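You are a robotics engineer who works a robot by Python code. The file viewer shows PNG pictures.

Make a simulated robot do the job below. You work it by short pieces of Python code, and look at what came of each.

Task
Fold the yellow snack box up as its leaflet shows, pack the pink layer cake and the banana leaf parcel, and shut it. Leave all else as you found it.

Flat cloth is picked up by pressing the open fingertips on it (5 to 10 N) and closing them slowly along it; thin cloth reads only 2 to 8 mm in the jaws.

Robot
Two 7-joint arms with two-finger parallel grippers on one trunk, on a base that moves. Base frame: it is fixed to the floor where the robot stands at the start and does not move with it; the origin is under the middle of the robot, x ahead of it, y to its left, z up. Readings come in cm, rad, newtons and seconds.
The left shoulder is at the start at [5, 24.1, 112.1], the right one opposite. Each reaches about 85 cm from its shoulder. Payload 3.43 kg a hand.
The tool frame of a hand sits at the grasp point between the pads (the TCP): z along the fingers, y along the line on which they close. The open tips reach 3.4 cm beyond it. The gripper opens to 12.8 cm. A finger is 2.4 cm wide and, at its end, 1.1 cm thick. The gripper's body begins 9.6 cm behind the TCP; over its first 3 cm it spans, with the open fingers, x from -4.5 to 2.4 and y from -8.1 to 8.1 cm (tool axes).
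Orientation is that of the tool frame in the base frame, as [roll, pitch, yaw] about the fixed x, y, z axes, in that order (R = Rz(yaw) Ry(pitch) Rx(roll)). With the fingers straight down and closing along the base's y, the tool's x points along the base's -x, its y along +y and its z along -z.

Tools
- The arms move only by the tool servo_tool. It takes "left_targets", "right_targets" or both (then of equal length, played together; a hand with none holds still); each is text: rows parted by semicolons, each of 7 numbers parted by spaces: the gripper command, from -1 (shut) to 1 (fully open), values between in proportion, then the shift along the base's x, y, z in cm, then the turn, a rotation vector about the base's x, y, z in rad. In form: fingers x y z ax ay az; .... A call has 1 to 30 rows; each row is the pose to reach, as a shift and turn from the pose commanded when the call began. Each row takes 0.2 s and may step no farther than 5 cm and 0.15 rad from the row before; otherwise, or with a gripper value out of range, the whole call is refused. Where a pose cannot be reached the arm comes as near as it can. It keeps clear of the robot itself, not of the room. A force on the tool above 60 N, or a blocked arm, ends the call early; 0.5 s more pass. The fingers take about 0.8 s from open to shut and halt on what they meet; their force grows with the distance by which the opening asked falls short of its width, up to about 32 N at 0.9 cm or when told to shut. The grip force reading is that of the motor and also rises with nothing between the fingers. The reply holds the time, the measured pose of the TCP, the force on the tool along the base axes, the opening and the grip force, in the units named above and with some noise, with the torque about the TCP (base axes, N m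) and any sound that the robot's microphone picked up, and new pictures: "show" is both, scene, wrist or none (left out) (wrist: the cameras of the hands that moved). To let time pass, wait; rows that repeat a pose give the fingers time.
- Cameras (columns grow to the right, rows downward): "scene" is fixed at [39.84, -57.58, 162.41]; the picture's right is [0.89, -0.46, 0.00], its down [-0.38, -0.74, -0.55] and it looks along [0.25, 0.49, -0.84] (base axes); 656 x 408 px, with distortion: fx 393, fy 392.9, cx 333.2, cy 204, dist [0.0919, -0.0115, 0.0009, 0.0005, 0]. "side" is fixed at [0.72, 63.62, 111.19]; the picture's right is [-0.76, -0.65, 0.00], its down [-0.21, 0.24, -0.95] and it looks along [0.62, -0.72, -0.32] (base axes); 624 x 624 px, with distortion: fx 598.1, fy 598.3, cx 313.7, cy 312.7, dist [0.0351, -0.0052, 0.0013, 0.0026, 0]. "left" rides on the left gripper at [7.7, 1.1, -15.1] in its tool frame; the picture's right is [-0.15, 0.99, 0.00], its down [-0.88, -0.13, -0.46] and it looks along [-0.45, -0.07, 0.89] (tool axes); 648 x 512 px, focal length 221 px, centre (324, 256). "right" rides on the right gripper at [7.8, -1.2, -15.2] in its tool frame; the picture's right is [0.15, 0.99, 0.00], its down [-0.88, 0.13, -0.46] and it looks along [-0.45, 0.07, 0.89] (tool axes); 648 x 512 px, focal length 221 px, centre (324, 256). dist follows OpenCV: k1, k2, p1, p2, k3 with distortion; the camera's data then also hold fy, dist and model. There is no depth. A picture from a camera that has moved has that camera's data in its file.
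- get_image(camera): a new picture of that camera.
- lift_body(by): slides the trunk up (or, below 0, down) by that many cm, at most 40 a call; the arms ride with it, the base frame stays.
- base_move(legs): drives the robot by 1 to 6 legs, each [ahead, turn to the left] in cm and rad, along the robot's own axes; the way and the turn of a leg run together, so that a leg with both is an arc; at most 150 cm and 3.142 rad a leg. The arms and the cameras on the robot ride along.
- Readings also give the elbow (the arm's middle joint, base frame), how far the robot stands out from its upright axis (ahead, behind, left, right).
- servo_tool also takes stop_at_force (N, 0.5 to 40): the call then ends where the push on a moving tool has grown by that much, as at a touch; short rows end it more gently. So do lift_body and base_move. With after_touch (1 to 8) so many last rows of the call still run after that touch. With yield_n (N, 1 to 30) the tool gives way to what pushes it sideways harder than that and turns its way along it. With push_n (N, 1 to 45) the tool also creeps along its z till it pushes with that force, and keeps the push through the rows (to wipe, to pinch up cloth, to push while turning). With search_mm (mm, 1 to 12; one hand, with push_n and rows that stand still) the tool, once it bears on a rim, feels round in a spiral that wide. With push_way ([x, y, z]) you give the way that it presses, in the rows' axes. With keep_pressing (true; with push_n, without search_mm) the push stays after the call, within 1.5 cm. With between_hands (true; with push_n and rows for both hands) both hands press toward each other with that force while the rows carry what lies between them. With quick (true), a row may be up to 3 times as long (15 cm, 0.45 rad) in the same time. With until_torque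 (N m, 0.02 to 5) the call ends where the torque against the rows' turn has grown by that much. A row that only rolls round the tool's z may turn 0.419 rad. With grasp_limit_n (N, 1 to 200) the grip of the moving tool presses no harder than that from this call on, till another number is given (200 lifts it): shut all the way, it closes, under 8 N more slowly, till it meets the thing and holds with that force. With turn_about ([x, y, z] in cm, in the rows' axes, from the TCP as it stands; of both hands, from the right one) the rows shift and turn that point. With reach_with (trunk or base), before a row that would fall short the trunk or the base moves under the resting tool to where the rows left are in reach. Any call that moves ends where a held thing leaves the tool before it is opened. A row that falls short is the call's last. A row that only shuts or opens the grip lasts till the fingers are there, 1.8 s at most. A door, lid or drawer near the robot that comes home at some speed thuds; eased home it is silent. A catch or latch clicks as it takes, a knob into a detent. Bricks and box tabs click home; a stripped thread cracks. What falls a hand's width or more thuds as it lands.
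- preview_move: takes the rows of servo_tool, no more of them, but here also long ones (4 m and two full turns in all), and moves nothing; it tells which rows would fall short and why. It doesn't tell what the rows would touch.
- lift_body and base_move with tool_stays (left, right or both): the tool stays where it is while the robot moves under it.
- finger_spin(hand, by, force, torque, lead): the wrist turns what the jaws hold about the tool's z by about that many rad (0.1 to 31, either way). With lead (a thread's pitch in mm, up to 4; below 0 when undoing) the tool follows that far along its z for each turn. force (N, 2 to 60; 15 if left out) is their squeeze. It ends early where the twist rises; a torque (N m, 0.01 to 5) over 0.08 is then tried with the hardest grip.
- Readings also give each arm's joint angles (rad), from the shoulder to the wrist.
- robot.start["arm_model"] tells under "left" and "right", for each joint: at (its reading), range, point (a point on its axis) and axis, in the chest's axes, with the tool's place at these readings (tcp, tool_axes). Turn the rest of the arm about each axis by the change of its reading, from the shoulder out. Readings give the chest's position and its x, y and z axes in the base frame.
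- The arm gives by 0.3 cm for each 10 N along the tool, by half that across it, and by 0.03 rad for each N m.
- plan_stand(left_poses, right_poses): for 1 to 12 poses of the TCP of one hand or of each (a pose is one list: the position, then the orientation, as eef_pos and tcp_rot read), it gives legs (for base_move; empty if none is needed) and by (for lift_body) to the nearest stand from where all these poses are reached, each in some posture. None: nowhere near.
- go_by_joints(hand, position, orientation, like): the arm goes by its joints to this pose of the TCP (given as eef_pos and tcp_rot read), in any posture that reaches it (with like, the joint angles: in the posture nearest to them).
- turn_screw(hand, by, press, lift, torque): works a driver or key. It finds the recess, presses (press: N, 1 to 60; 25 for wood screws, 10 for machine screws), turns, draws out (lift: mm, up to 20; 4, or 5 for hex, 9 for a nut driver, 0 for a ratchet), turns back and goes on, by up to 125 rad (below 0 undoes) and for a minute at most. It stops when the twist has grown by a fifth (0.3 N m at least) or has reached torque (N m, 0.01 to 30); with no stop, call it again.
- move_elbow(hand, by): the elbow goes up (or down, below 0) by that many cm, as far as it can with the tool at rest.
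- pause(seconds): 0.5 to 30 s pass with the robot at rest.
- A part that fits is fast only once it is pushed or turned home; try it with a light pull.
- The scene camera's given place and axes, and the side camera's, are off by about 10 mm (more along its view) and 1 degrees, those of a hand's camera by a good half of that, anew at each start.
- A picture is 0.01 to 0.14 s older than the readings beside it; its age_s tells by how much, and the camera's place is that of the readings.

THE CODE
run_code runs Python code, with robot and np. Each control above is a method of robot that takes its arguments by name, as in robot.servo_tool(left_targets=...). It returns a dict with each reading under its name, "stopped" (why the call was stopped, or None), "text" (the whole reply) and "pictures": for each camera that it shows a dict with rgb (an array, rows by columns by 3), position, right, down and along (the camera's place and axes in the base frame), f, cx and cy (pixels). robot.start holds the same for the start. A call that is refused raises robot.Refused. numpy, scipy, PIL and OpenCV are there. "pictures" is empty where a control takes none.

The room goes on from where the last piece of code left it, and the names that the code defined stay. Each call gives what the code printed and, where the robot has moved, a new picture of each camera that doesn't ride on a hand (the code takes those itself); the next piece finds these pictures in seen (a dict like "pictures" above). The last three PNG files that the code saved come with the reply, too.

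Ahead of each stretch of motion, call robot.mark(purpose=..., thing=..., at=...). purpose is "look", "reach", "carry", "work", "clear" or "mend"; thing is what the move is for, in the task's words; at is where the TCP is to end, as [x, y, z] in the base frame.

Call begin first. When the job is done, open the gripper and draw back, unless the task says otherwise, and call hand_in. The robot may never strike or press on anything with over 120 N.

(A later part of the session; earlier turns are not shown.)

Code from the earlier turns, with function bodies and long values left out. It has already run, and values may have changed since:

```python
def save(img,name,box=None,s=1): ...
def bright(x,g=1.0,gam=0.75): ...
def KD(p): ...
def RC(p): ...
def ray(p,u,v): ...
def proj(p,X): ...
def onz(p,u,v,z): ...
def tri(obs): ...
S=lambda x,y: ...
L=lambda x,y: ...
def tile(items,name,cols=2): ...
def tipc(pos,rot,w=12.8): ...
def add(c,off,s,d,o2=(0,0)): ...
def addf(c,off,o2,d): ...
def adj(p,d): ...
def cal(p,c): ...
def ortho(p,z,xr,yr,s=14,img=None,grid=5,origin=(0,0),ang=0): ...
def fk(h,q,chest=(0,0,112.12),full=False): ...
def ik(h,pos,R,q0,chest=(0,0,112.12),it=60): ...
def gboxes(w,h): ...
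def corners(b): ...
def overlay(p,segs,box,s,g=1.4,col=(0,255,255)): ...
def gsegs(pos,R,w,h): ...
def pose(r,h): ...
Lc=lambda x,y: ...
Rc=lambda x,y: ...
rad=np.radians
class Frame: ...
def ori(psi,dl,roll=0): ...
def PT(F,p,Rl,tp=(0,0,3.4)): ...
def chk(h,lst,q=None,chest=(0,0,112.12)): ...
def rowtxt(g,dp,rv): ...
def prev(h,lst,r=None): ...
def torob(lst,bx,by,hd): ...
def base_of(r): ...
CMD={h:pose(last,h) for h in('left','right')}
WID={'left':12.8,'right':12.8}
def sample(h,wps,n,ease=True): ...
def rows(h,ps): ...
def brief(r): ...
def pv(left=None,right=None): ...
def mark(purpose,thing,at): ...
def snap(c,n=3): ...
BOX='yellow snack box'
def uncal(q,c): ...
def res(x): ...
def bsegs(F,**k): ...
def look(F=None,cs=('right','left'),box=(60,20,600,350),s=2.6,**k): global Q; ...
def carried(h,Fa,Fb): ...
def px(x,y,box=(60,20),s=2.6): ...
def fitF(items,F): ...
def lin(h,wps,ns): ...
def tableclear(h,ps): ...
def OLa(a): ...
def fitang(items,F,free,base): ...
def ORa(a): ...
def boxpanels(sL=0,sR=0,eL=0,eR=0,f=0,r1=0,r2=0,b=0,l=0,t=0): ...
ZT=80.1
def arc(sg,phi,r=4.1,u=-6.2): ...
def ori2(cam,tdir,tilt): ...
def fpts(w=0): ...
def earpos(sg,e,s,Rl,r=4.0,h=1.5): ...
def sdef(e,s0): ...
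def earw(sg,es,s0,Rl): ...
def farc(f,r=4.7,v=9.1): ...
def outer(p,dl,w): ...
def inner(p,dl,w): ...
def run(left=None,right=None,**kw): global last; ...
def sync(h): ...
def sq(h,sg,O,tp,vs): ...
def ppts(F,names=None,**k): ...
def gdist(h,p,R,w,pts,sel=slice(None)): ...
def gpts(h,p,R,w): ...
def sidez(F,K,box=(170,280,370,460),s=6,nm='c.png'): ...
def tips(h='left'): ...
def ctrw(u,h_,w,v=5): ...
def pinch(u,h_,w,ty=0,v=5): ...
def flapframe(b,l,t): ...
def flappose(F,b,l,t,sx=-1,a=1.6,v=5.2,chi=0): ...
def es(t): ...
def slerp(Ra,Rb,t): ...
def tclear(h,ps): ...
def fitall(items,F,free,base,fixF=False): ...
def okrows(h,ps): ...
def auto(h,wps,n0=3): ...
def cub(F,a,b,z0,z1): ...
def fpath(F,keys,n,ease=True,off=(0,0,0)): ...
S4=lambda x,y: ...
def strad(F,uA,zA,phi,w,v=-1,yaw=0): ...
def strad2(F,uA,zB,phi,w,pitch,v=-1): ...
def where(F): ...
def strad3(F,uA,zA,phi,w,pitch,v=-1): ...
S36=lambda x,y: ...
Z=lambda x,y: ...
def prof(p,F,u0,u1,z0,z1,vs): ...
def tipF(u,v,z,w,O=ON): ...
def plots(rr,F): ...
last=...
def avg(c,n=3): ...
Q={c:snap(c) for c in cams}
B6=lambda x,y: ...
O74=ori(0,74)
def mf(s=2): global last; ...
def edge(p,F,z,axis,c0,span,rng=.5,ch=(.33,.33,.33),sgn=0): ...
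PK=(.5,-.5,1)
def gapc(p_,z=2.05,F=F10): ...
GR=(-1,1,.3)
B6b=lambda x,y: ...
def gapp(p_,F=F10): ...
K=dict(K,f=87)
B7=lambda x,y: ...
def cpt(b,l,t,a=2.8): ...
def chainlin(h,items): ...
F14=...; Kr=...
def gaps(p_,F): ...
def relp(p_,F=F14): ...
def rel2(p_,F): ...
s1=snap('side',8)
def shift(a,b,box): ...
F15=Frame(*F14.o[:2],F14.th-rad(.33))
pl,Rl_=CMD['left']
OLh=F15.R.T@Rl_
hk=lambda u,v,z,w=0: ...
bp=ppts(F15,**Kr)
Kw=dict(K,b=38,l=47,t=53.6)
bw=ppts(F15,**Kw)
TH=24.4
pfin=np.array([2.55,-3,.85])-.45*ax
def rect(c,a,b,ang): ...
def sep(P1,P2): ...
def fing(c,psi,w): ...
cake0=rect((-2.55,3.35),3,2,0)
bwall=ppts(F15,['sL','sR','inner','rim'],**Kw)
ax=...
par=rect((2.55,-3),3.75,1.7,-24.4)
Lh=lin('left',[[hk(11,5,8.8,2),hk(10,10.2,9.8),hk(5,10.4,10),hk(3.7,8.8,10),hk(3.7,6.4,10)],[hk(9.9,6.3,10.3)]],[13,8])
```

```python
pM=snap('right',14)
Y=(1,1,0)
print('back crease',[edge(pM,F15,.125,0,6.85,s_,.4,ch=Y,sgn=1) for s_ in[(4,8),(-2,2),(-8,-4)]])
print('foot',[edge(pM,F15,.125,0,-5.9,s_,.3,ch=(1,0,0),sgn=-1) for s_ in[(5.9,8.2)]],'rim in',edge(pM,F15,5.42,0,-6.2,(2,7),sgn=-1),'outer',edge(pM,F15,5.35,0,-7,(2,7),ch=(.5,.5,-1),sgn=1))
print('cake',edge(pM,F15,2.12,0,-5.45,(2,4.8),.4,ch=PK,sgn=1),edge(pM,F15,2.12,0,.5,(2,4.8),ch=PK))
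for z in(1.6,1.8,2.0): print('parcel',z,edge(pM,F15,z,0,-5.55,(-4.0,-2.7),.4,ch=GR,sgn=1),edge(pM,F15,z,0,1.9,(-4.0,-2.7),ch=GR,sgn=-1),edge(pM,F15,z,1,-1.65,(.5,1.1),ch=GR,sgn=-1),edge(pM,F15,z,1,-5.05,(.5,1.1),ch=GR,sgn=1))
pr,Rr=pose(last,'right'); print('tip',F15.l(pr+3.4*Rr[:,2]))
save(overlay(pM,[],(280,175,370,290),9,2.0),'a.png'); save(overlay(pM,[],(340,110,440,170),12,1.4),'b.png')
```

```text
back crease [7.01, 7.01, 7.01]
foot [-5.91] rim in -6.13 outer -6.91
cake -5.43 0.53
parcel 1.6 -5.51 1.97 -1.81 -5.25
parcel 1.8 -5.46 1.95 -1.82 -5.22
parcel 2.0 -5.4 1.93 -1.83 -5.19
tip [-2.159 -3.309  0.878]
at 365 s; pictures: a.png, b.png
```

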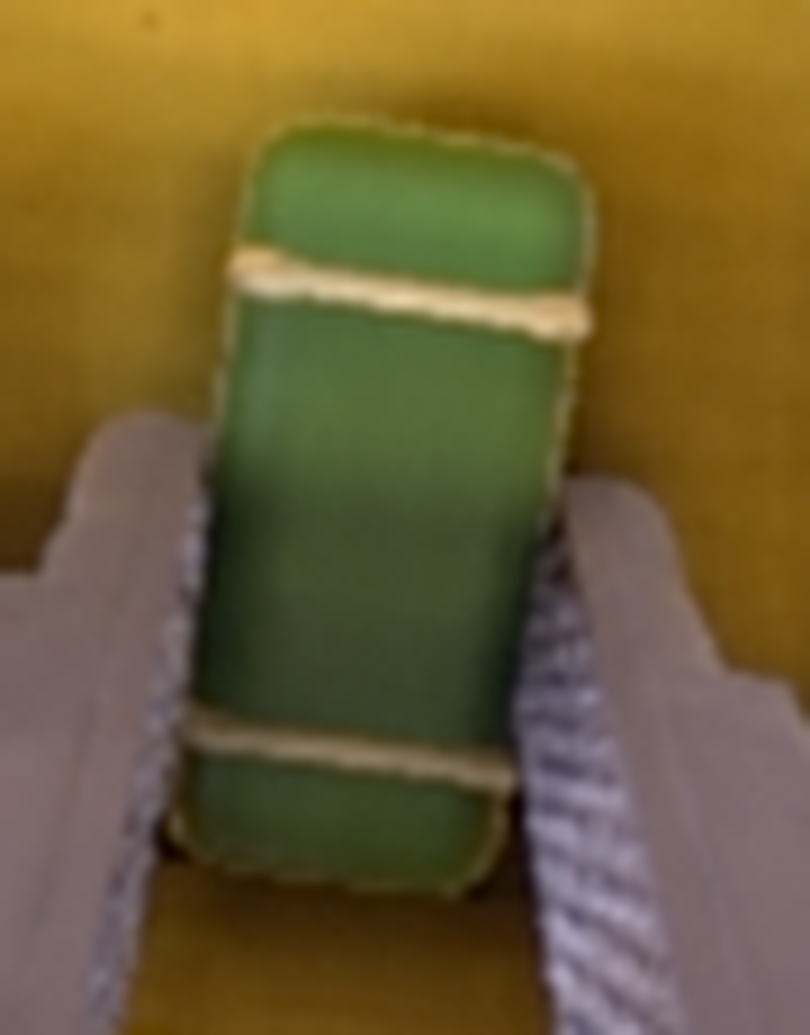

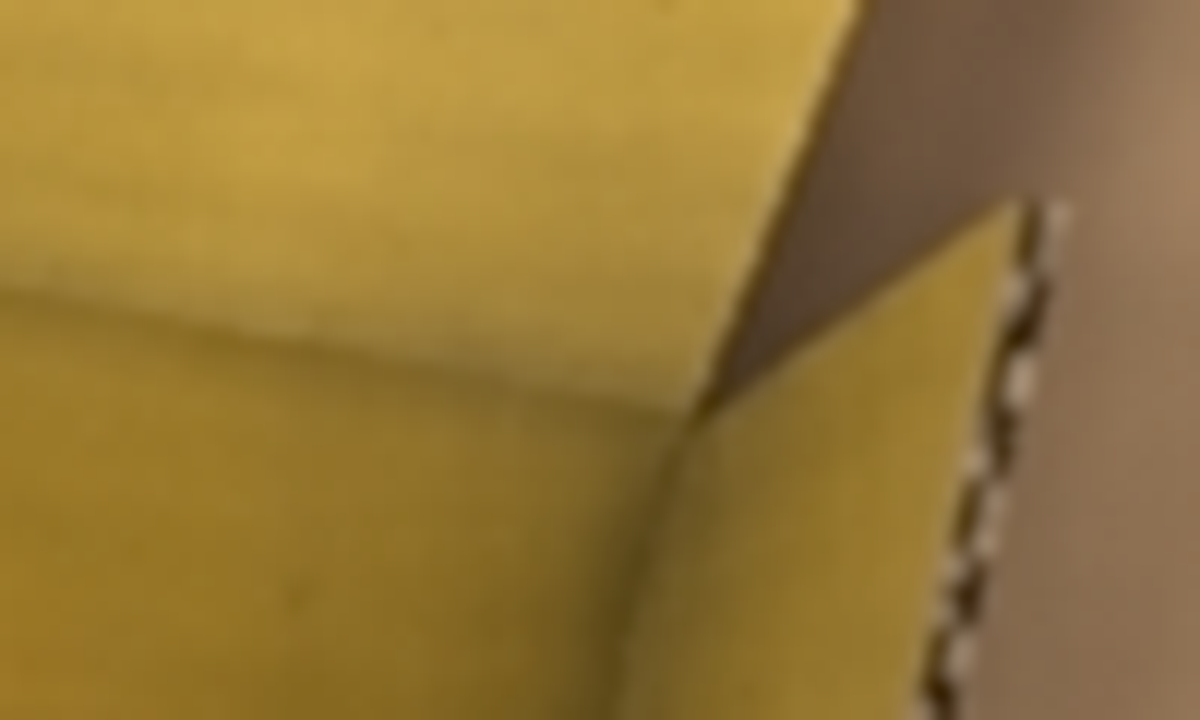

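```python
TH=-24.4; vc=-4.0; ax=np.array([np.cos(rad(TH)),np.sin(rad(TH)),0])
pf=np.array([2.75,vc,1.2])-.39*ax; OP2=ori(TH,74)
Rp=sample('right',[(*PT(F15,(-1.9,-3.5,1.25),ori(-1,74)),0),(*PT(F15,pf,OP2),0)],9)
if pv(right=Rp):
    mark('carry','banana leaf parcel',Rp[-1][0]); run(right=Rp)
    pN=snap('right',12)
    def poly(F,P_,z): X=F.w(np.c_[P_,np.full(4,z)]); return [(X[i],X[(i+1)%4]) for i in range(4)]
    save(overlay(pN,poly(F15,rect((2.75,vc),3.75,1.7,TH),2.1)+[(F15.w([6.95,-9,.125]),F15.w([6.95,9,.125]))],(210,140,420,330),6,1.8),'a.png')
    print('back crease',[edge(pN,F15,.125,0,6.85,s_,.4,ch=Y,sgn=1) for s_ in[(4,8),(-1,2),(-8.5,-7)]])
```

```text
preview: every row is in reach
right off by [ 0.07 -0.13 -0.03] 0.006 q [1.445, -0.035, -1.447, 0.654, -1.681, 1.281, -0.239]
time: 367.5
left_eef_pos: [43.33, 33.66, 91.63]
left_tcp_rot: [1.977, -0.432, 1.576]
left_wrist_force: [0.0, -0.2, 0.5]
left_moment: [-0.03, 0.0, -0.03]
left_gripper_width: 0.0
left_gripper_force: 23.5
right_eef_pos: [57.94, 27.54, 84.54]
right_tcp_rot: [-3.138, -0.275, 1.332]
right_wrist_force: [-0.1, 0.3, -0.3]
right_moment: [-0.03, 0.0, -0.02]
right_gripper_width: 3.37
right_gripper_force: 6.7
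right joints allow a turn about the tool's z of: [3.142, -2.618]
back crease [6.89, 6.89, 6.91]
at 367 s; pictures: scene, side, a.png
```

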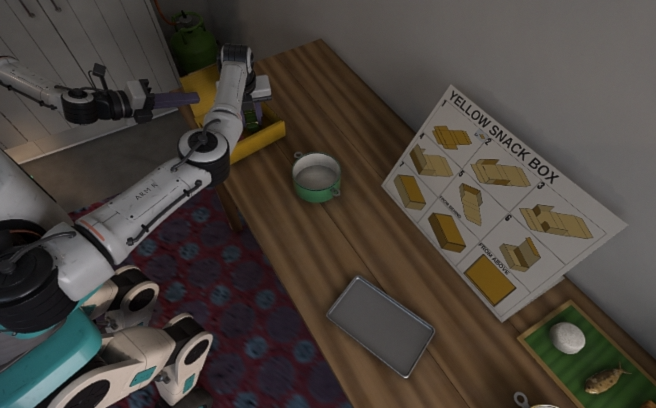

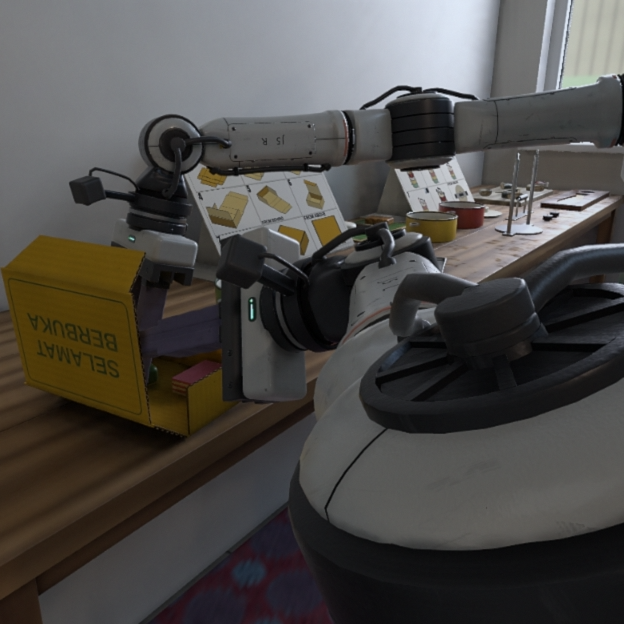

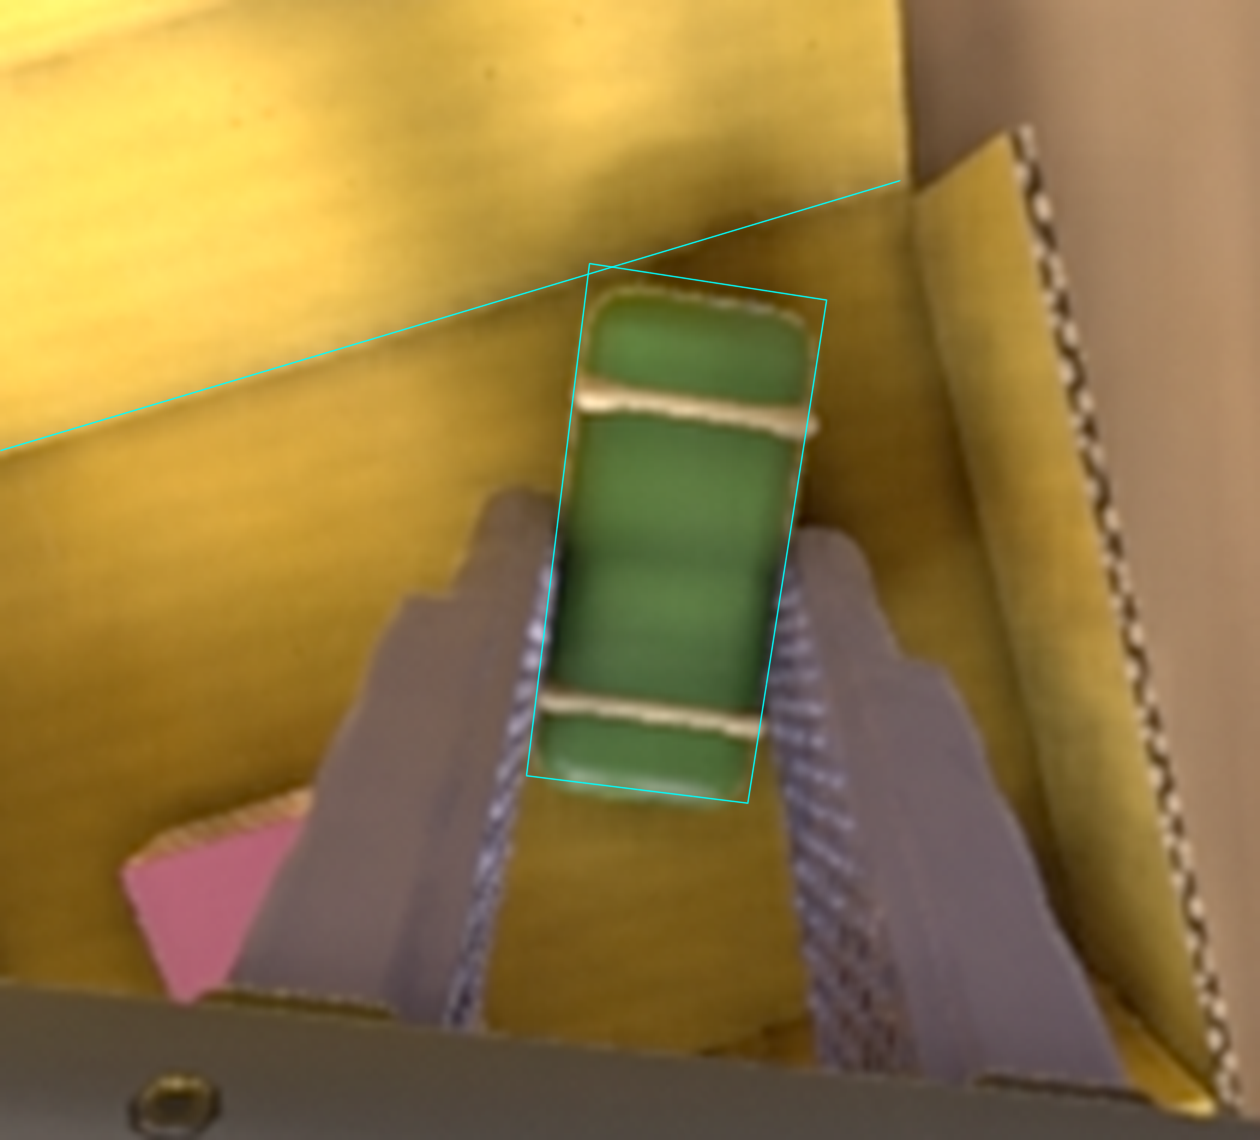

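```python
pf2=pf+[.25,0,-.36]; a0=PT(F15,pf2,OP2)
run(right=sample('right',[(*a0,0)],3))
par=rect((2.78,vc),3.75,1.7,TH)
gc=PT(F15,(-2.5,3.35,.85),O74)
Rp=[(*a0,4.5)]*3
keep=WID['right']; WID['right']=4.5
Rp+=sample('right',[(*PT(F15,pf2+[0,0,2.4],OP2),4.5),(*PT(F15,(0,-.3,4.0),ori(-12,74)),5),(*PT(F15,(-2.5,3.35,3.2),O74),5.2),(*gc,5.2)],13); WID['right']=keep
c1=np.array([-.5,3.3]); PS=42
print(okrows('right',Rp),[sep(f_,par) for f_ in fing((-2.5,3.35),0,5.2)],sep(rect(c1,3,2,PS),par),[sep(f_,par) for f_ in fing(c1,PS,5)],[sep(f_,par) for f_ in fing(c1,PS-90,7)])
if okrows('right',Rp) and pv(right=Rp):
    mark('reach','pink layer cake',gc[0]); run(right=Rp)
    run(right=[(*gc,0)],grasp_limit_n=5)
    if 3.7<last['right_gripper_width']<4.2:
        a1=PT(F15,(*c1,.87),ori(PS,74))
        Rp=auto('right',[(*PT(F15,(-2.1,3.35,1.3),ori(2,74)),0),(*PT(F15,(-1.0,3.3,1.4),ori(20,74)),0),(*PT(F15,(*c1,1.25),ori(PS-1,74)),0),(*a1,0)],10)
        if pv(right=Rp):
            mark('carry','pink layer cake',a1[0]); run(right=Rp)
pO=snap('right',8); save(overlay(pO,poly(F15,par,1.75)+poly(F15,rect(c1,3,2,PS),2.12),(170,90,500,350),4,1.8),'a.png')
```

```text
right off by [-0.1  -0.05  0.06] 0.006 q [1.442, -0.052, -1.449, 0.625, -1.679, 1.274, -0.253]
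time: 368.3
left_eef_pos: [43.32, 33.66, 91.64]
left_tcp_rot: [1.977, -0.432, 1.576]
left_wrist_force: [1.2, -0.5, -0.6]
left_moment: [-0.01, 0.04, -0.01]
left_gripper_width: 0.0
left_gripper_force: 23.2
right_eef_pos: [57.72, 27.86, 84.27]
right_tcp_rot: [-3.138, -0.275, 1.332]
right_wrist_force: [0.5, -0.7, 0.3]
right_moment: [0.0, -0.04, -0.01]
right_gripper_width: 3.37
right_gripper_force: 6.7
right joints allow a turn about the tool's z of: [3.142, -2.618]
True [6.85, 1.45] 1.5 [6.0, 0.66] [6.32, 2.55]
preview: every row is in reach
right off by [-0.17 -0.08 -0.01] 0.006 q [1.396, 0.278, -1.447, 1.21, -1.642, 1.326, -0.428]
time: 372.6
left_eef_pos: [43.32, 33.66, 91.63]
left_tcp_rot: [1.977, -0.432, 1.576]
left_wrist_force: [-0.1, 0.1, 0.4]
left_moment: [-0.02, 0.03, 0.02]
left_gripper_width: 0.0
left_gripper_force: 23.1
right_eef_pos: [51.96, 21.41, 84.21]
right_tcp_rot: [3.137, -0.279, 1.758]
right_wrist_force: [0.4, -0.3, -0.2]
right_moment: [0.0, 0.02, 0.0]
right_gripper_width: 5.06
right_gripper_force: 0.0
right joints allow a turn about the tool's z of: [3.491, -2.443]
right off by [-0.15 -0.1  -0.03] 0.004 q [1.396, 0.276, -1.445, 1.206, -1.641, 1.328, -0.44]
time: 373.9
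left_eef_pos: [43.32, 33.66, 91.63]
left_tcp_rot: [1.977, -0.432, 1.576]
left_wrist_force: [0.9, -0.7, 0.4]
left_mean force: [0.0, 0.15, 0.03]
left_moment: [-0.02, 0.0, 0.0]
left_gripper_width: 0.0
left_gripper_force: 23.5
right_eef_pos: [51.98, 21.39, 84.19]
right_tcp_rot: [3.139, -0.278, 1.765]
right_wrist_force: [0.4, 0.7, 0.6]
right_mean force: [0.06, -0.12, -0.12]
right_moment: [-0.03, -0.02, 0.01]
right_gripper_width: 3.93
right_gripper_force: 6.0
right joints allow a turn about the tool's z of: [3.491, -2.443]
preview: every row is in reach
right off by [-0.06 -0.08  0.03] 0.003 q [1.429, 0.005, -1.415, 0.675, -1.503, 1.517, -1.424]
time: 376.3
left_eef_pos: [43.33, 33.66, 91.63]
left_tcp_rot: [1.977, -0.432, 1.576]
left_wrist_force: [0.0, -0.4, 0.7]
left_moment: [-0.01, -0.02, -0.01]
left_gripper_width: 0.0
left_gripper_force: 23.5
right_eef_pos: [52.31, 23.74, 84.27]
right_tcp_rot: [3.141, -0.279, 2.497]
right_wrist_force: [-0.3, -0.2, 0.0]
right_moment: [-0.01, -0.02, 0.03]
right_gripper_width: 3.93
right_gripper_force: 6.0
right joints allow a turn about the tool's z of: [4.363, -1.571]
at 376 s; pictures: scene, side, a.png
```

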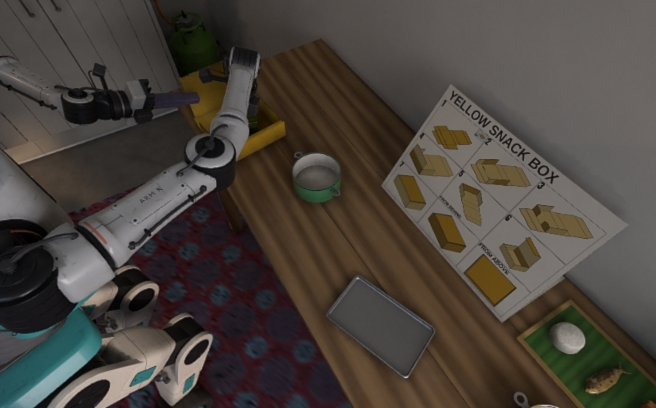

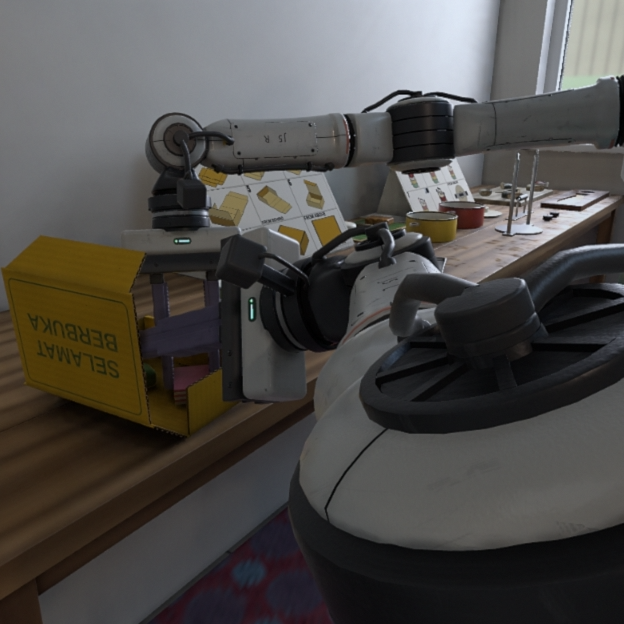

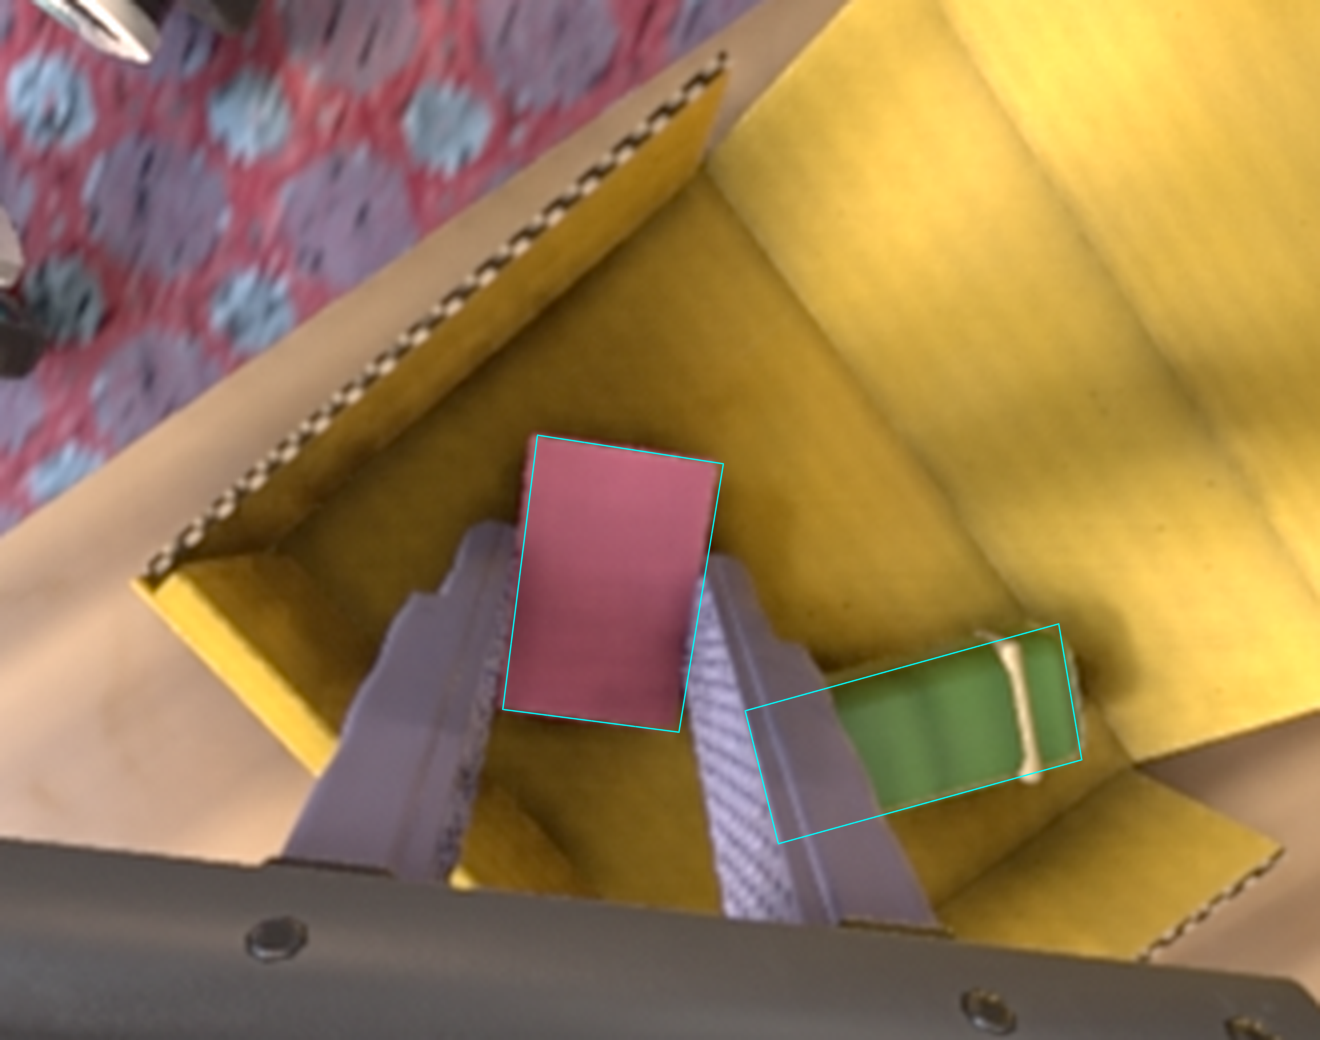

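```python
DL=84; GO=.55
fw=lambda ps_:np.array([np.cos(rad(ps_)),np.sin(rad(ps_))])
c1m=c1+[-.05,.05]
cpose=lambda c_,ps_,z:PT(F15,(*(np.array(c_)+GO*fw(ps_)),z),ori(ps_,DL))
g2=cpose(c1m,PS-90,.75)
Rp=[(*a1,5.0)]*2
keep=WID['right']; WID['right']=5.0
Rp+=auto('right',[(*PT(F15,(*c1,3.1),ori(PS,74)),5.0),(*PT(F15,(-.3,3.2,3.8),ori(-3,79)),6.2),(*cpose(c1m,PS-90,3.1),7.1),(*g2,7.1)],16); WID['right']=keep
print(len(Rp),[float(gdist('right',*a,bw).min()) for a in Rp],min(gdist('right',*a,gpts('left',*Lh[-1])).min() for a in Rp))
for al in(0,15):
    a=cpose((-3.4,-1.7),-al,.75); print(al,gdist('right',*a,7.1,bwall).min(),robot.preview_move(right_targets=rows('right',[(*a,0)]))['text'][:100])
```

```text
18 [0.6, 0.6, 2.1, 2.2, 2.2, 2.0, 1.9, 1.8, 1.8, 1.7, 1.6, 1.5, 1.6, 1.6, 1.8, 2.0, 1.8, 0.6] 3.0
0 1.7 every row is in reach
15 0.5 every row is in reach
at 376 s; pictures: scene, side
```

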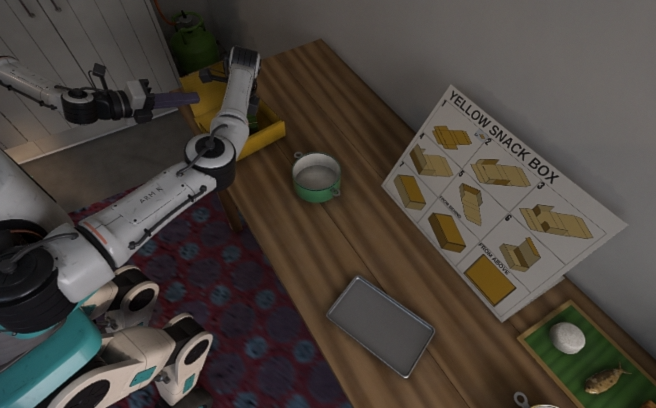

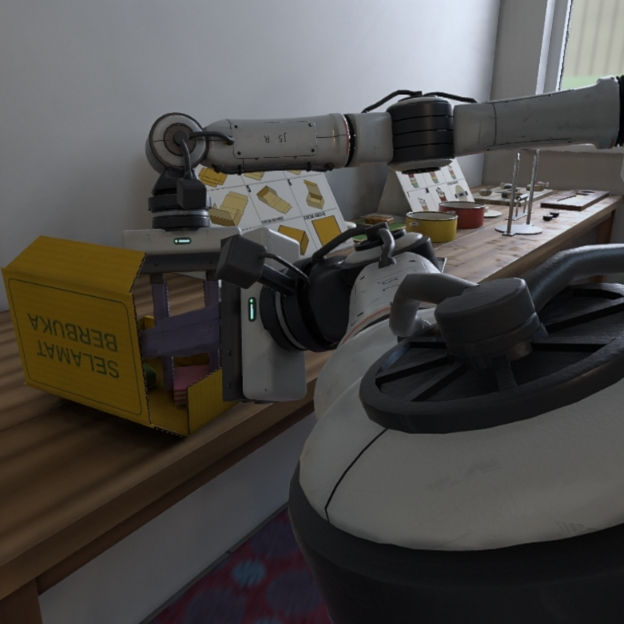

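```python
if pv(right=Rp):
    mark('reach','pink layer cake',g2[0]); run(right=Rp)
    run(right=[(*g2,0)],grasp_limit_n=5)
    if 5.7<last['right_gripper_width']<6.2:
        ck=[((-.7,3.3),-47,1.1),((-2.0,2.9),-25,1.15),((-3.0,1.5),-13,1.15),((-3.1,-1.48),-12,1.05)]
        print([(sep(rect(c_,2,3,ps_),par),rect(c_,2,3,ps_)[:,0].min().round(2),min(sep(f_,par) for f_ in fing(np.array(c_)+.75*fw(ps_),ps_,6))) for c_,ps_,z in ck])
        Rp=auto('right',[(*cpose(*k),0) for k in ck],11)
        if pv(right=Rp):
            mark('carry','pink layer cake',Rp[-1][0]); run(right=Rp)
pP=snap('right',14); save(overlay(pP,poly(F15,par,1.75)+poly(F15,rect((-3.1,-1.48),2,3,-12),2.42),(220,100,440,310),5.5,1.9),'a.png')
save(overlay(pP,[],(220,100,440,310),5.5,1.9),'b.png')
```

```text
preview: every row is in reach
right off by [-0.05  0.03 -0.02] 0.006 q [1.471, 0.035, -1.541, 0.979, -1.709, 1.443, 0.449]
time: 380.8
left_eef_pos: [43.32, 33.66, 91.64]
left_tcp_rot: [1.977, -0.432, 1.576]
left_wrist_force: [-0.2, 0.1, 0.3]
left_moment: [0.01, -0.04, -0.02]
left_gripper_width: 0.0
left_gripper_force: 22.8
right_eef_pos: [51.65, 24.51, 84.21]
right_tcp_rot: [-3.138, -0.1, 0.923]
right_wrist_force: [0.0, 0.4, -0.1]
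right_moment: [-0.02, -0.01, 0.01]
right_gripper_width: 7.05
right_gripper_force: 0.1
right joints allow a turn about the tool's z of: [2.618, -3.316]
right off by [-0.07  0.04  0.02] 0.006 q [1.471, 0.035, -1.541, 0.981, -1.709, 1.445, 0.449]
time: 382.3
left_eef_pos: [43.32, 33.67, 91.63]
left_tcp_rot: [1.977, -0.432, 1.576]
left_wrist_force: [0.3, -0.8, -0.7]
left_mean force: [-0.19, -0.25, -0.05]
left_moment: [-0.01, -0.01, 0.0]
left_gripper_width: 0.0
left_gripper_force: 23.4
right_eef_pos: [51.63, 24.52, 84.25]
right_tcp_rot: [-3.137, -0.102, 0.925]
right_wrist_force: [0.5, 0.7, 0.1]
right_mean force: [0.37, 0.2, 0.04]
right_moment: [0.02, -0.03, -0.05]
right_gripper_width: 5.94
right_gripper_force: 6.5
right joints allow a turn about the tool's z of: [2.618, -3.316]
[(1.6, np.float64(-4.26), 1.79), (1.48, np.float64(-5.08), 1.54), (1.23, np.float64(-5.62), 1.05), (0.25, np.float64(-5.68), 0.95)]
preview: every row is in reach
right off by [-0.09 -0.03  0.01] 0.006 q [1.478, 0.009, -1.51, 0.705, -1.627, 1.447, -0.438]
time: 385.0
left_eef_pos: [43.32, 33.65, 91.64]
left_tcp_rot: [1.977, -0.432, 1.576]
left_wrist_force: [-0.5, -0.2, -0.3]
left_moment: [-0.01, -0.01, -0.01]
left_gripper_width: 0.0
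left_gripper_force: 23.7
right_eef_pos: [56.72, 22.9, 84.54]
right_tcp_rot: [-3.136, -0.105, 1.551]
right_wrist_force: [0.5, 0.2, -0.2]
right_moment: [-0.01, -0.02, -0.01]
right_gripper_width: 5.94
right_gripper_force: 6.2
right joints allow a turn about the tool's z of: [3.316, -2.443]
at 385 s; pictures: scene, side, a.png, b.png
```

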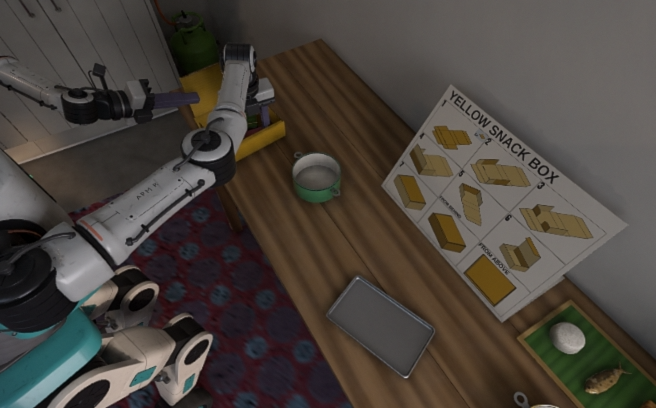

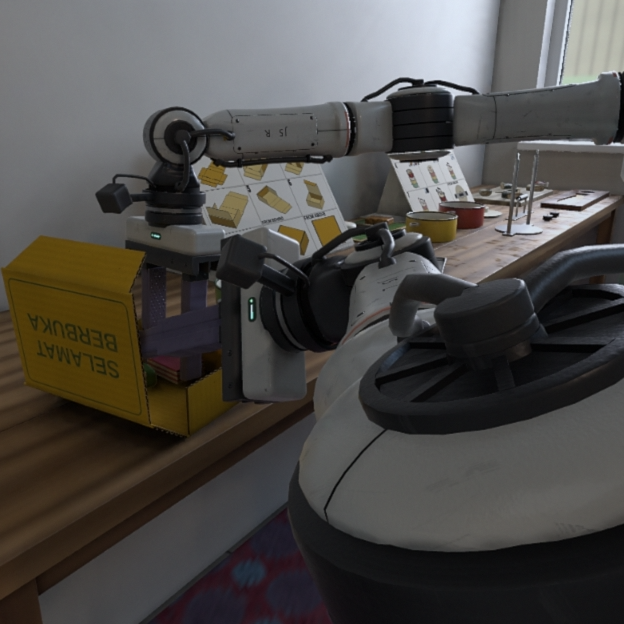

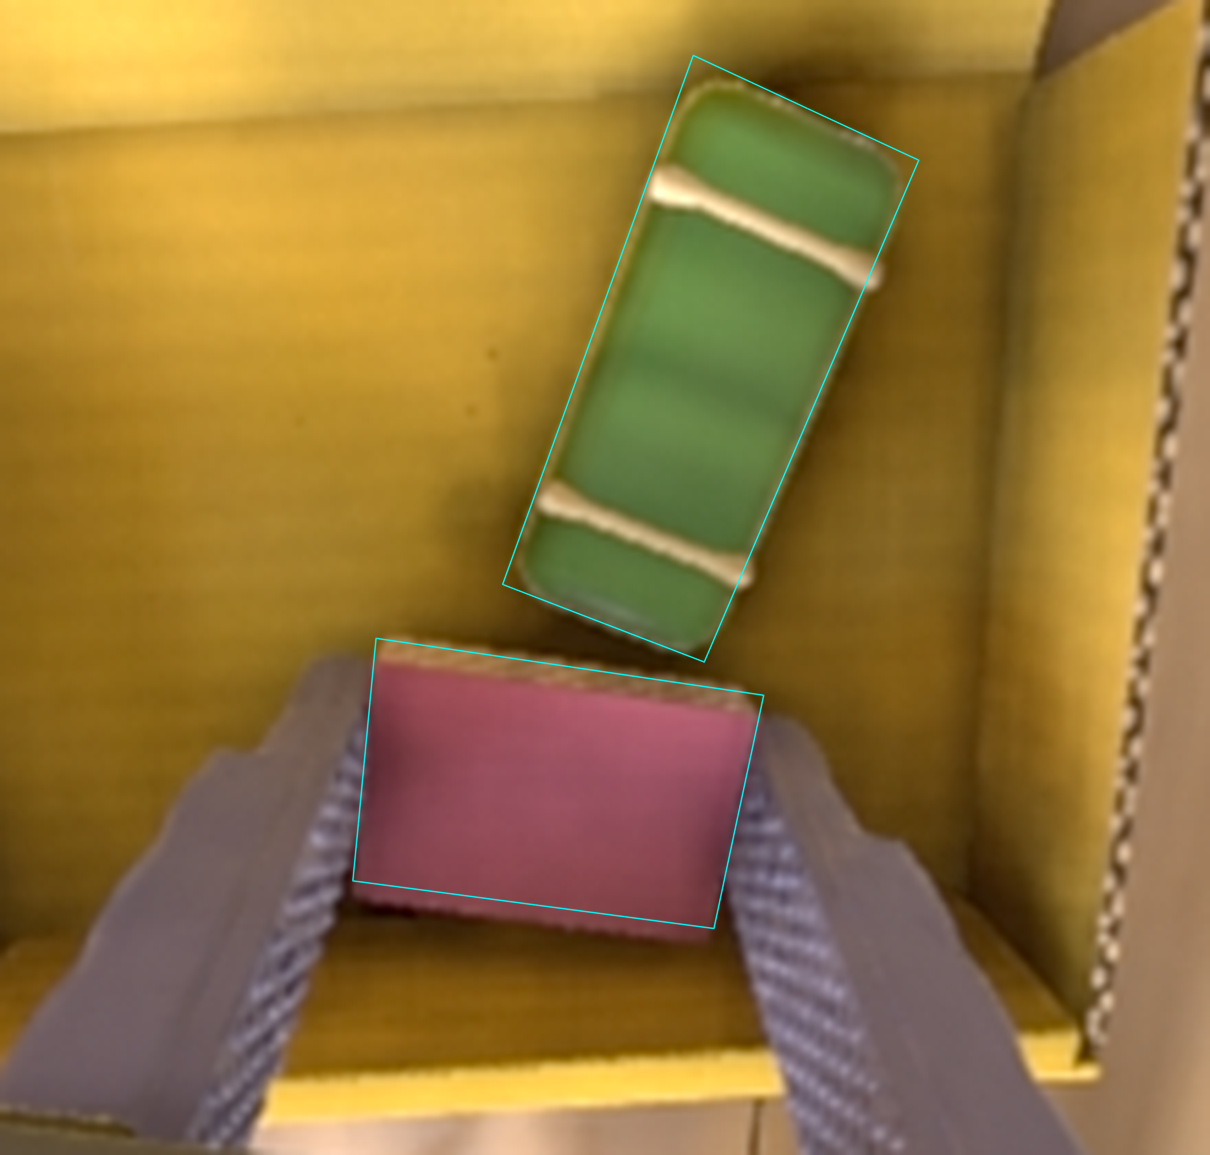

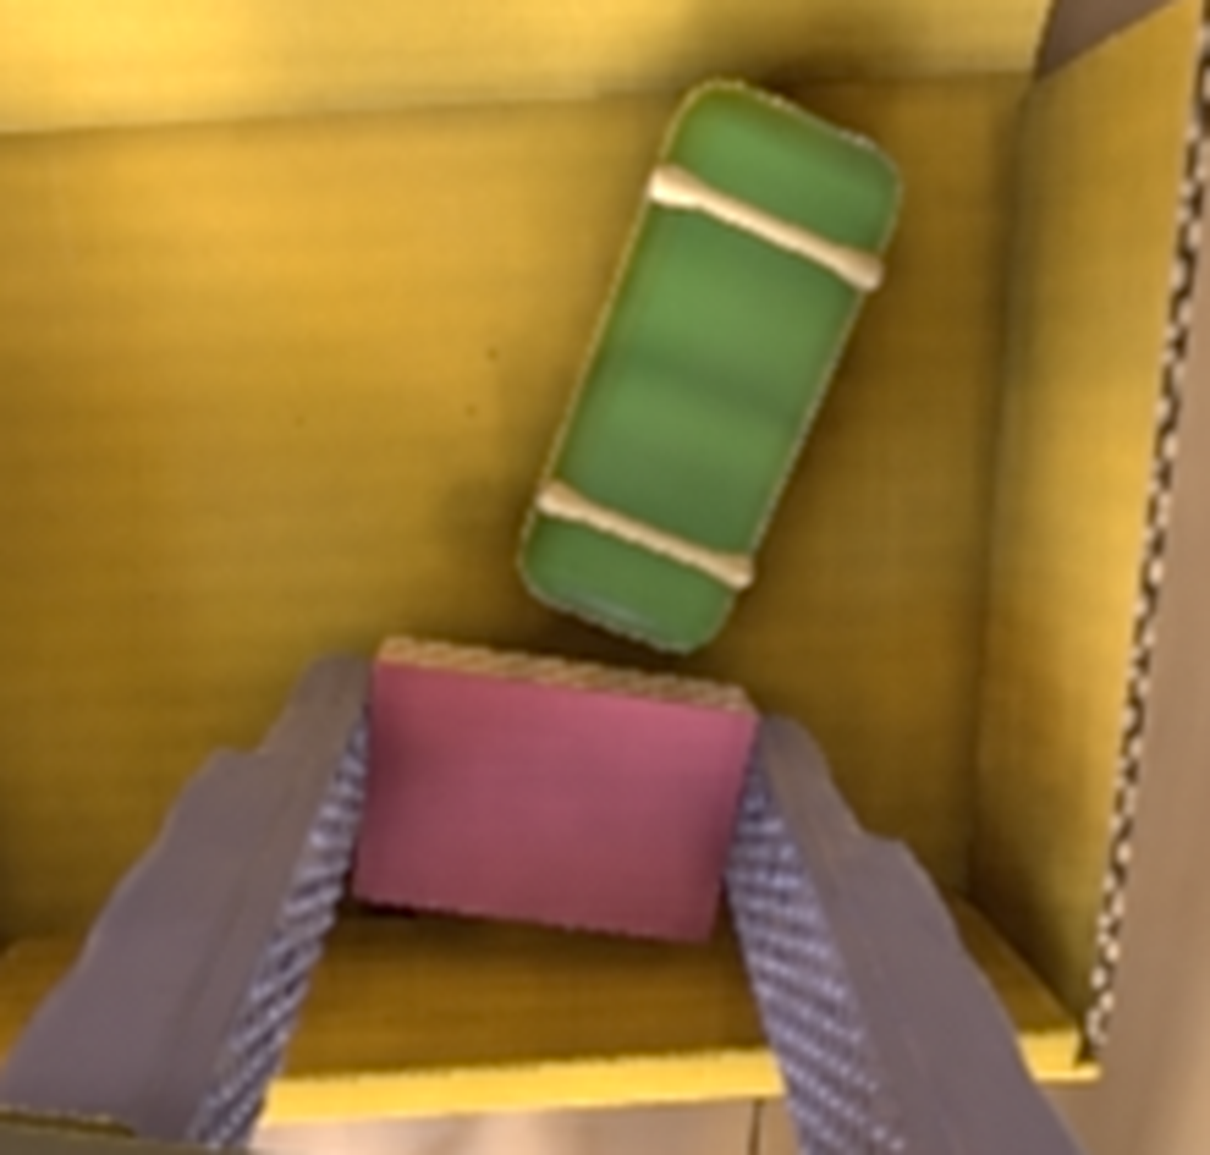

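```python
def subF(F,c_,ang): o=F.w([c_[0],c_[1],0]); return Frame(o[0],o[1],F.th+rad(ang))
def survey(p_,F,cc,al,zc,pc_=(2.78,-4.0),th=-24.4):
    bc=np.mean([edge(p_,F,.125,0,6.85,s_,.4,ch=Y,sgn=1) for s_ in[(1,5),(-2,1),(-8.5,-7)]])
    ft=[edge(p_,F,.125,0,-5.95,s_,.3,ch=(1,0,0),sgn=-1) for s_ in[(5.5,8.2)]]
    ri=[edge(p_,F,5.42,0,-6.25,s_,sgn=-1) for s_ in[(0,2),(-5,-3)]]
    print('back',round(bc,2),'foot',ft,'rim',ri)
    G=subF(F,cc,al)
    f1,f2=edge(p_,G,zc,0,-2,(1,2.5),.5,ch=PK,sgn=1),edge(p_,G,zc,0,-2,(-2.5,-1),.5,ch=PK,sgn=1)
    r1,r2=edge(p_,G,zc,0,2,(1,2.5),.5,ch=(1,-1.3,.5),sgn=-1),edge(p_,G,zc,0,2,(-2.5,-1),.5,ch=(1,-1.3,.5),sgn=-1)
    da=-np.degrees((f1-f2+r1-r2)/7); du=(f1+f2+r1+r2)/4
    print('cake faces',f1,f2,r1,r2,'-> du',round(du,2),'ang',round(al+da,1))
    H_=subF(F,pc_,th)
    b1=(edge(p_,H_,2.35,0,2.2,(-1,1),.6,sgn=1)+edge(p_,H_,2.35,0,2.2,(-1,1),.6,sgn=-1))/2; b2=(edge(p_,H_,2.35,0,-2.2,(-1,1),.6,sgn=1)+edge(p_,H_,2.35,0,-2.2,(-1,1),.6,sgn=-1))/2
    e1,e2=edge(p_,H_,1.7,0,3.7,(-.8,.8),.4,ch=GR,sgn=-1),edge(p_,H_,1.8,0,-3.7,(-.8,.8),.4,ch=GR,sgn=1)
    s=[edge(p_,H_,1.75,1,-1.7,sp,.4,ch=GR,sgn=1) for sp in((.3,1.7),(-1.7,-.3))]
    print('parcel bands',round(b1,2),round(b2,2),'ends',e1,e2,'side',s)
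    return du,da
B55=lambda x,y:(220+x/5.5,100+y/5.5)
for xy in[(374,660),(757,714),(706,941),(353,899)]: print(F15.l(onz(pP,*B55(*xy),ZT+2.43)).round(2))
survey(pP,F15,(-3.35,-1.4),-12,2.43)
```

```text
[-0.84  1.11  2.43]
[-2.06 -4.72  2.43]
[-5.9  -3.86  2.43]
[-4.75  1.91  2.43]
back 6.84 foot [-6.09] rim [-6.3, -6.3]
cake faces -2.05 -2.03 1.93 1.95 -> du -0.05 ang -11.7
parcel bands 2.12 -2.25 ends 3.71 -3.76 side [-1.75, -1.76]
at 385 s; pictures: none, as the robot has not moved
```

```python
a2=cpose((-2.50,-1.68),-12,.78)
Rp=sample('right',[(*cpose((-2.6,-1.68),-12,.92),0),(*a2,0)],5)
mark('carry','pink layer cake',a2[0]); run(right=Rp); mf(1.5)
pQ=snap('right',14); save(overlay(pQ,[],(220,100,440,310),5.5,1.9),'b.png')
survey(pQ,F15,(-2.8,-1.59),-11.7,2.14)
```

```text
right off by [ 0.05 -0.04  0.08] 0.003 q [1.477, -0.033, -1.511, 0.635, -1.627, 1.44, -0.464]
time: 386.2
left_eef_pos: [43.32, 33.67, 91.63]
left_tcp_rot: [1.977, -0.432, 1.576]
left_wrist_force: [0.0, 0.1, -0.6]
left_moment: [-0.03, 0.01, -0.02]
left_gripper_width: 0.0
left_gripper_force: 23.4
right_eef_pos: [56.95, 23.52, 84.34]
right_tcp_rot: [-3.14, -0.104, 1.549]
right_wrist_force: [-0.4, -0.9, -1.0]
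right_moment: [0.01, 0.01, -0.02]
right_gripper_width: 5.94
right_gripper_force: 5.8
right joints allow a turn about the tool's z of: [3.491, -2.443]
mean L [-0.16, 0.11, 0.14] R [0.4, -0.15, -0.38] | box axes L [0.14 0.14 0.14] R [-0.22 -0.37 -0.38]
back 6.97 foot [-5.94] rim [-6.16, -6.13]
cake faces -1.89 -1.9 2.1 2.11 -> du 0.1 ang -11.7
parcel bands 2.29 -2.08 ends 3.88 -3.58 side [-1.73, -1.74]
at 388 s; pictures: scene, side, b.png
```

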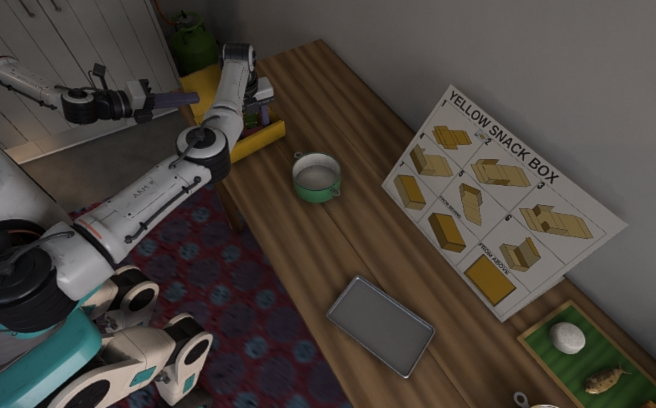

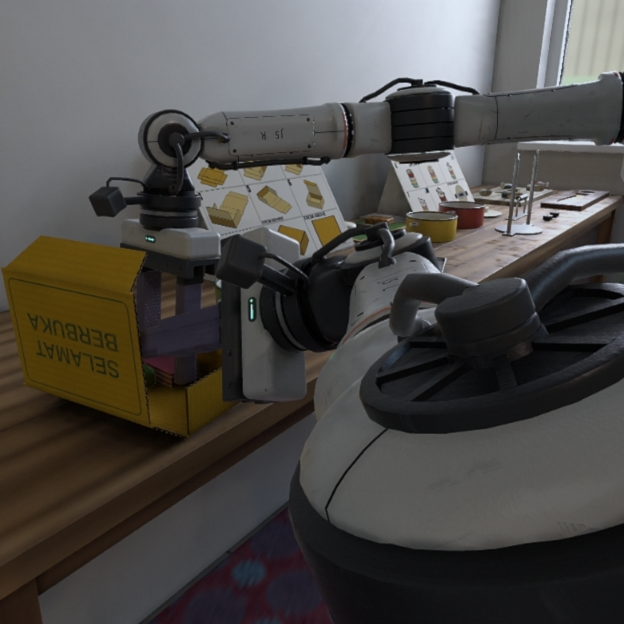

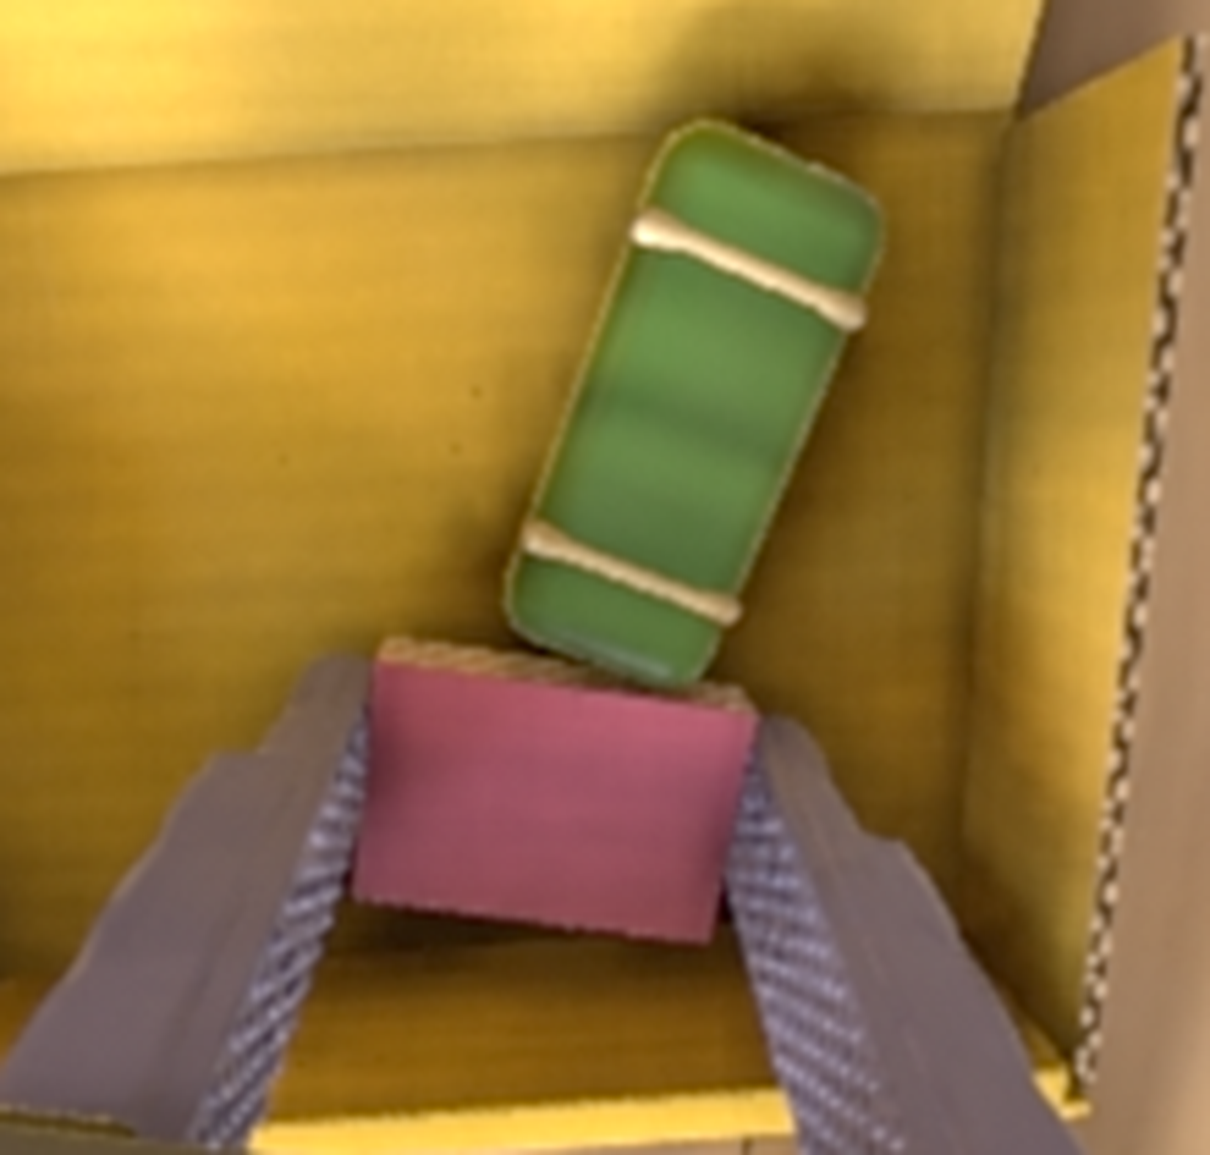

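```python
sA=snap('side',8); print('box since 365 s',shift(Q['side'],sA,(165,405,222,440)))
a2=cpose((-2.25,-1.68),-12,.76)
run(right=sample('right',[(*a2,0)],3)); mf(1.5)
pS=snap('right',14); save(overlay(pS,[],(220,100,440,310),5.5,1.9),'b.png')
survey(pS,F15,(-2.5,-1.59),-11.7,2.2,(2.95,-4.0))
sB=snap('side',8); print('box now',shift(sA,sB,(165,405,222,440)),np.diff(proj(s1,F15.w(np.array([[6,9,0],[7,9,0.]]))),axis=0))
```

```text
box since 365 s [-0.55  0.6 ]
right off by [-0.11 -0.15 -0.02] 0.003 q [1.477, -0.045, -1.511, 0.618, -1.627, 1.438, -0.469]
time: 388.6
left_eef_pos: [43.32, 33.67, 91.63]
left_tcp_rot: [1.977, -0.432, 1.576]
left_wrist_force: [0.8, -0.2, 0.4]
left_moment: [0.02, 0.01, -0.04]
left_gripper_width: 0.0
left_gripper_force: 23.5
right_eef_pos: [56.74, 23.65, 84.22]
right_tcp_rot: [-3.14, -0.104, 1.549]
right_wrist_force: [0.3, 0.6, -0.7]
right_moment: [-0.01, -0.03, 0.02]
right_gripper_width: 5.94
right_gripper_force: 6.1
right joints allow a turn about the tool's z of: [3.491, -2.443]
mean L [-0.1, -0.14, -0.05] R [0.1, -0.26, -0.38] | box axes L [-0.12  0.12 -0.05] R [-0.27 -0.05 -0.38]
back 6.66 foot [-5.74] rim [-5.84, -5.84]
cake faces -1.76 -1.78 2.21 2.2 -> du 0.22 ang -11.9
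parcel bands 2.46 -1.9 ends 4.02 -3.41 side [-1.51, -1.53]
box now [-1.2   0.71] [[-6.634  4.52 ]]
at 390 s; pictures: scene, side, b.png
```

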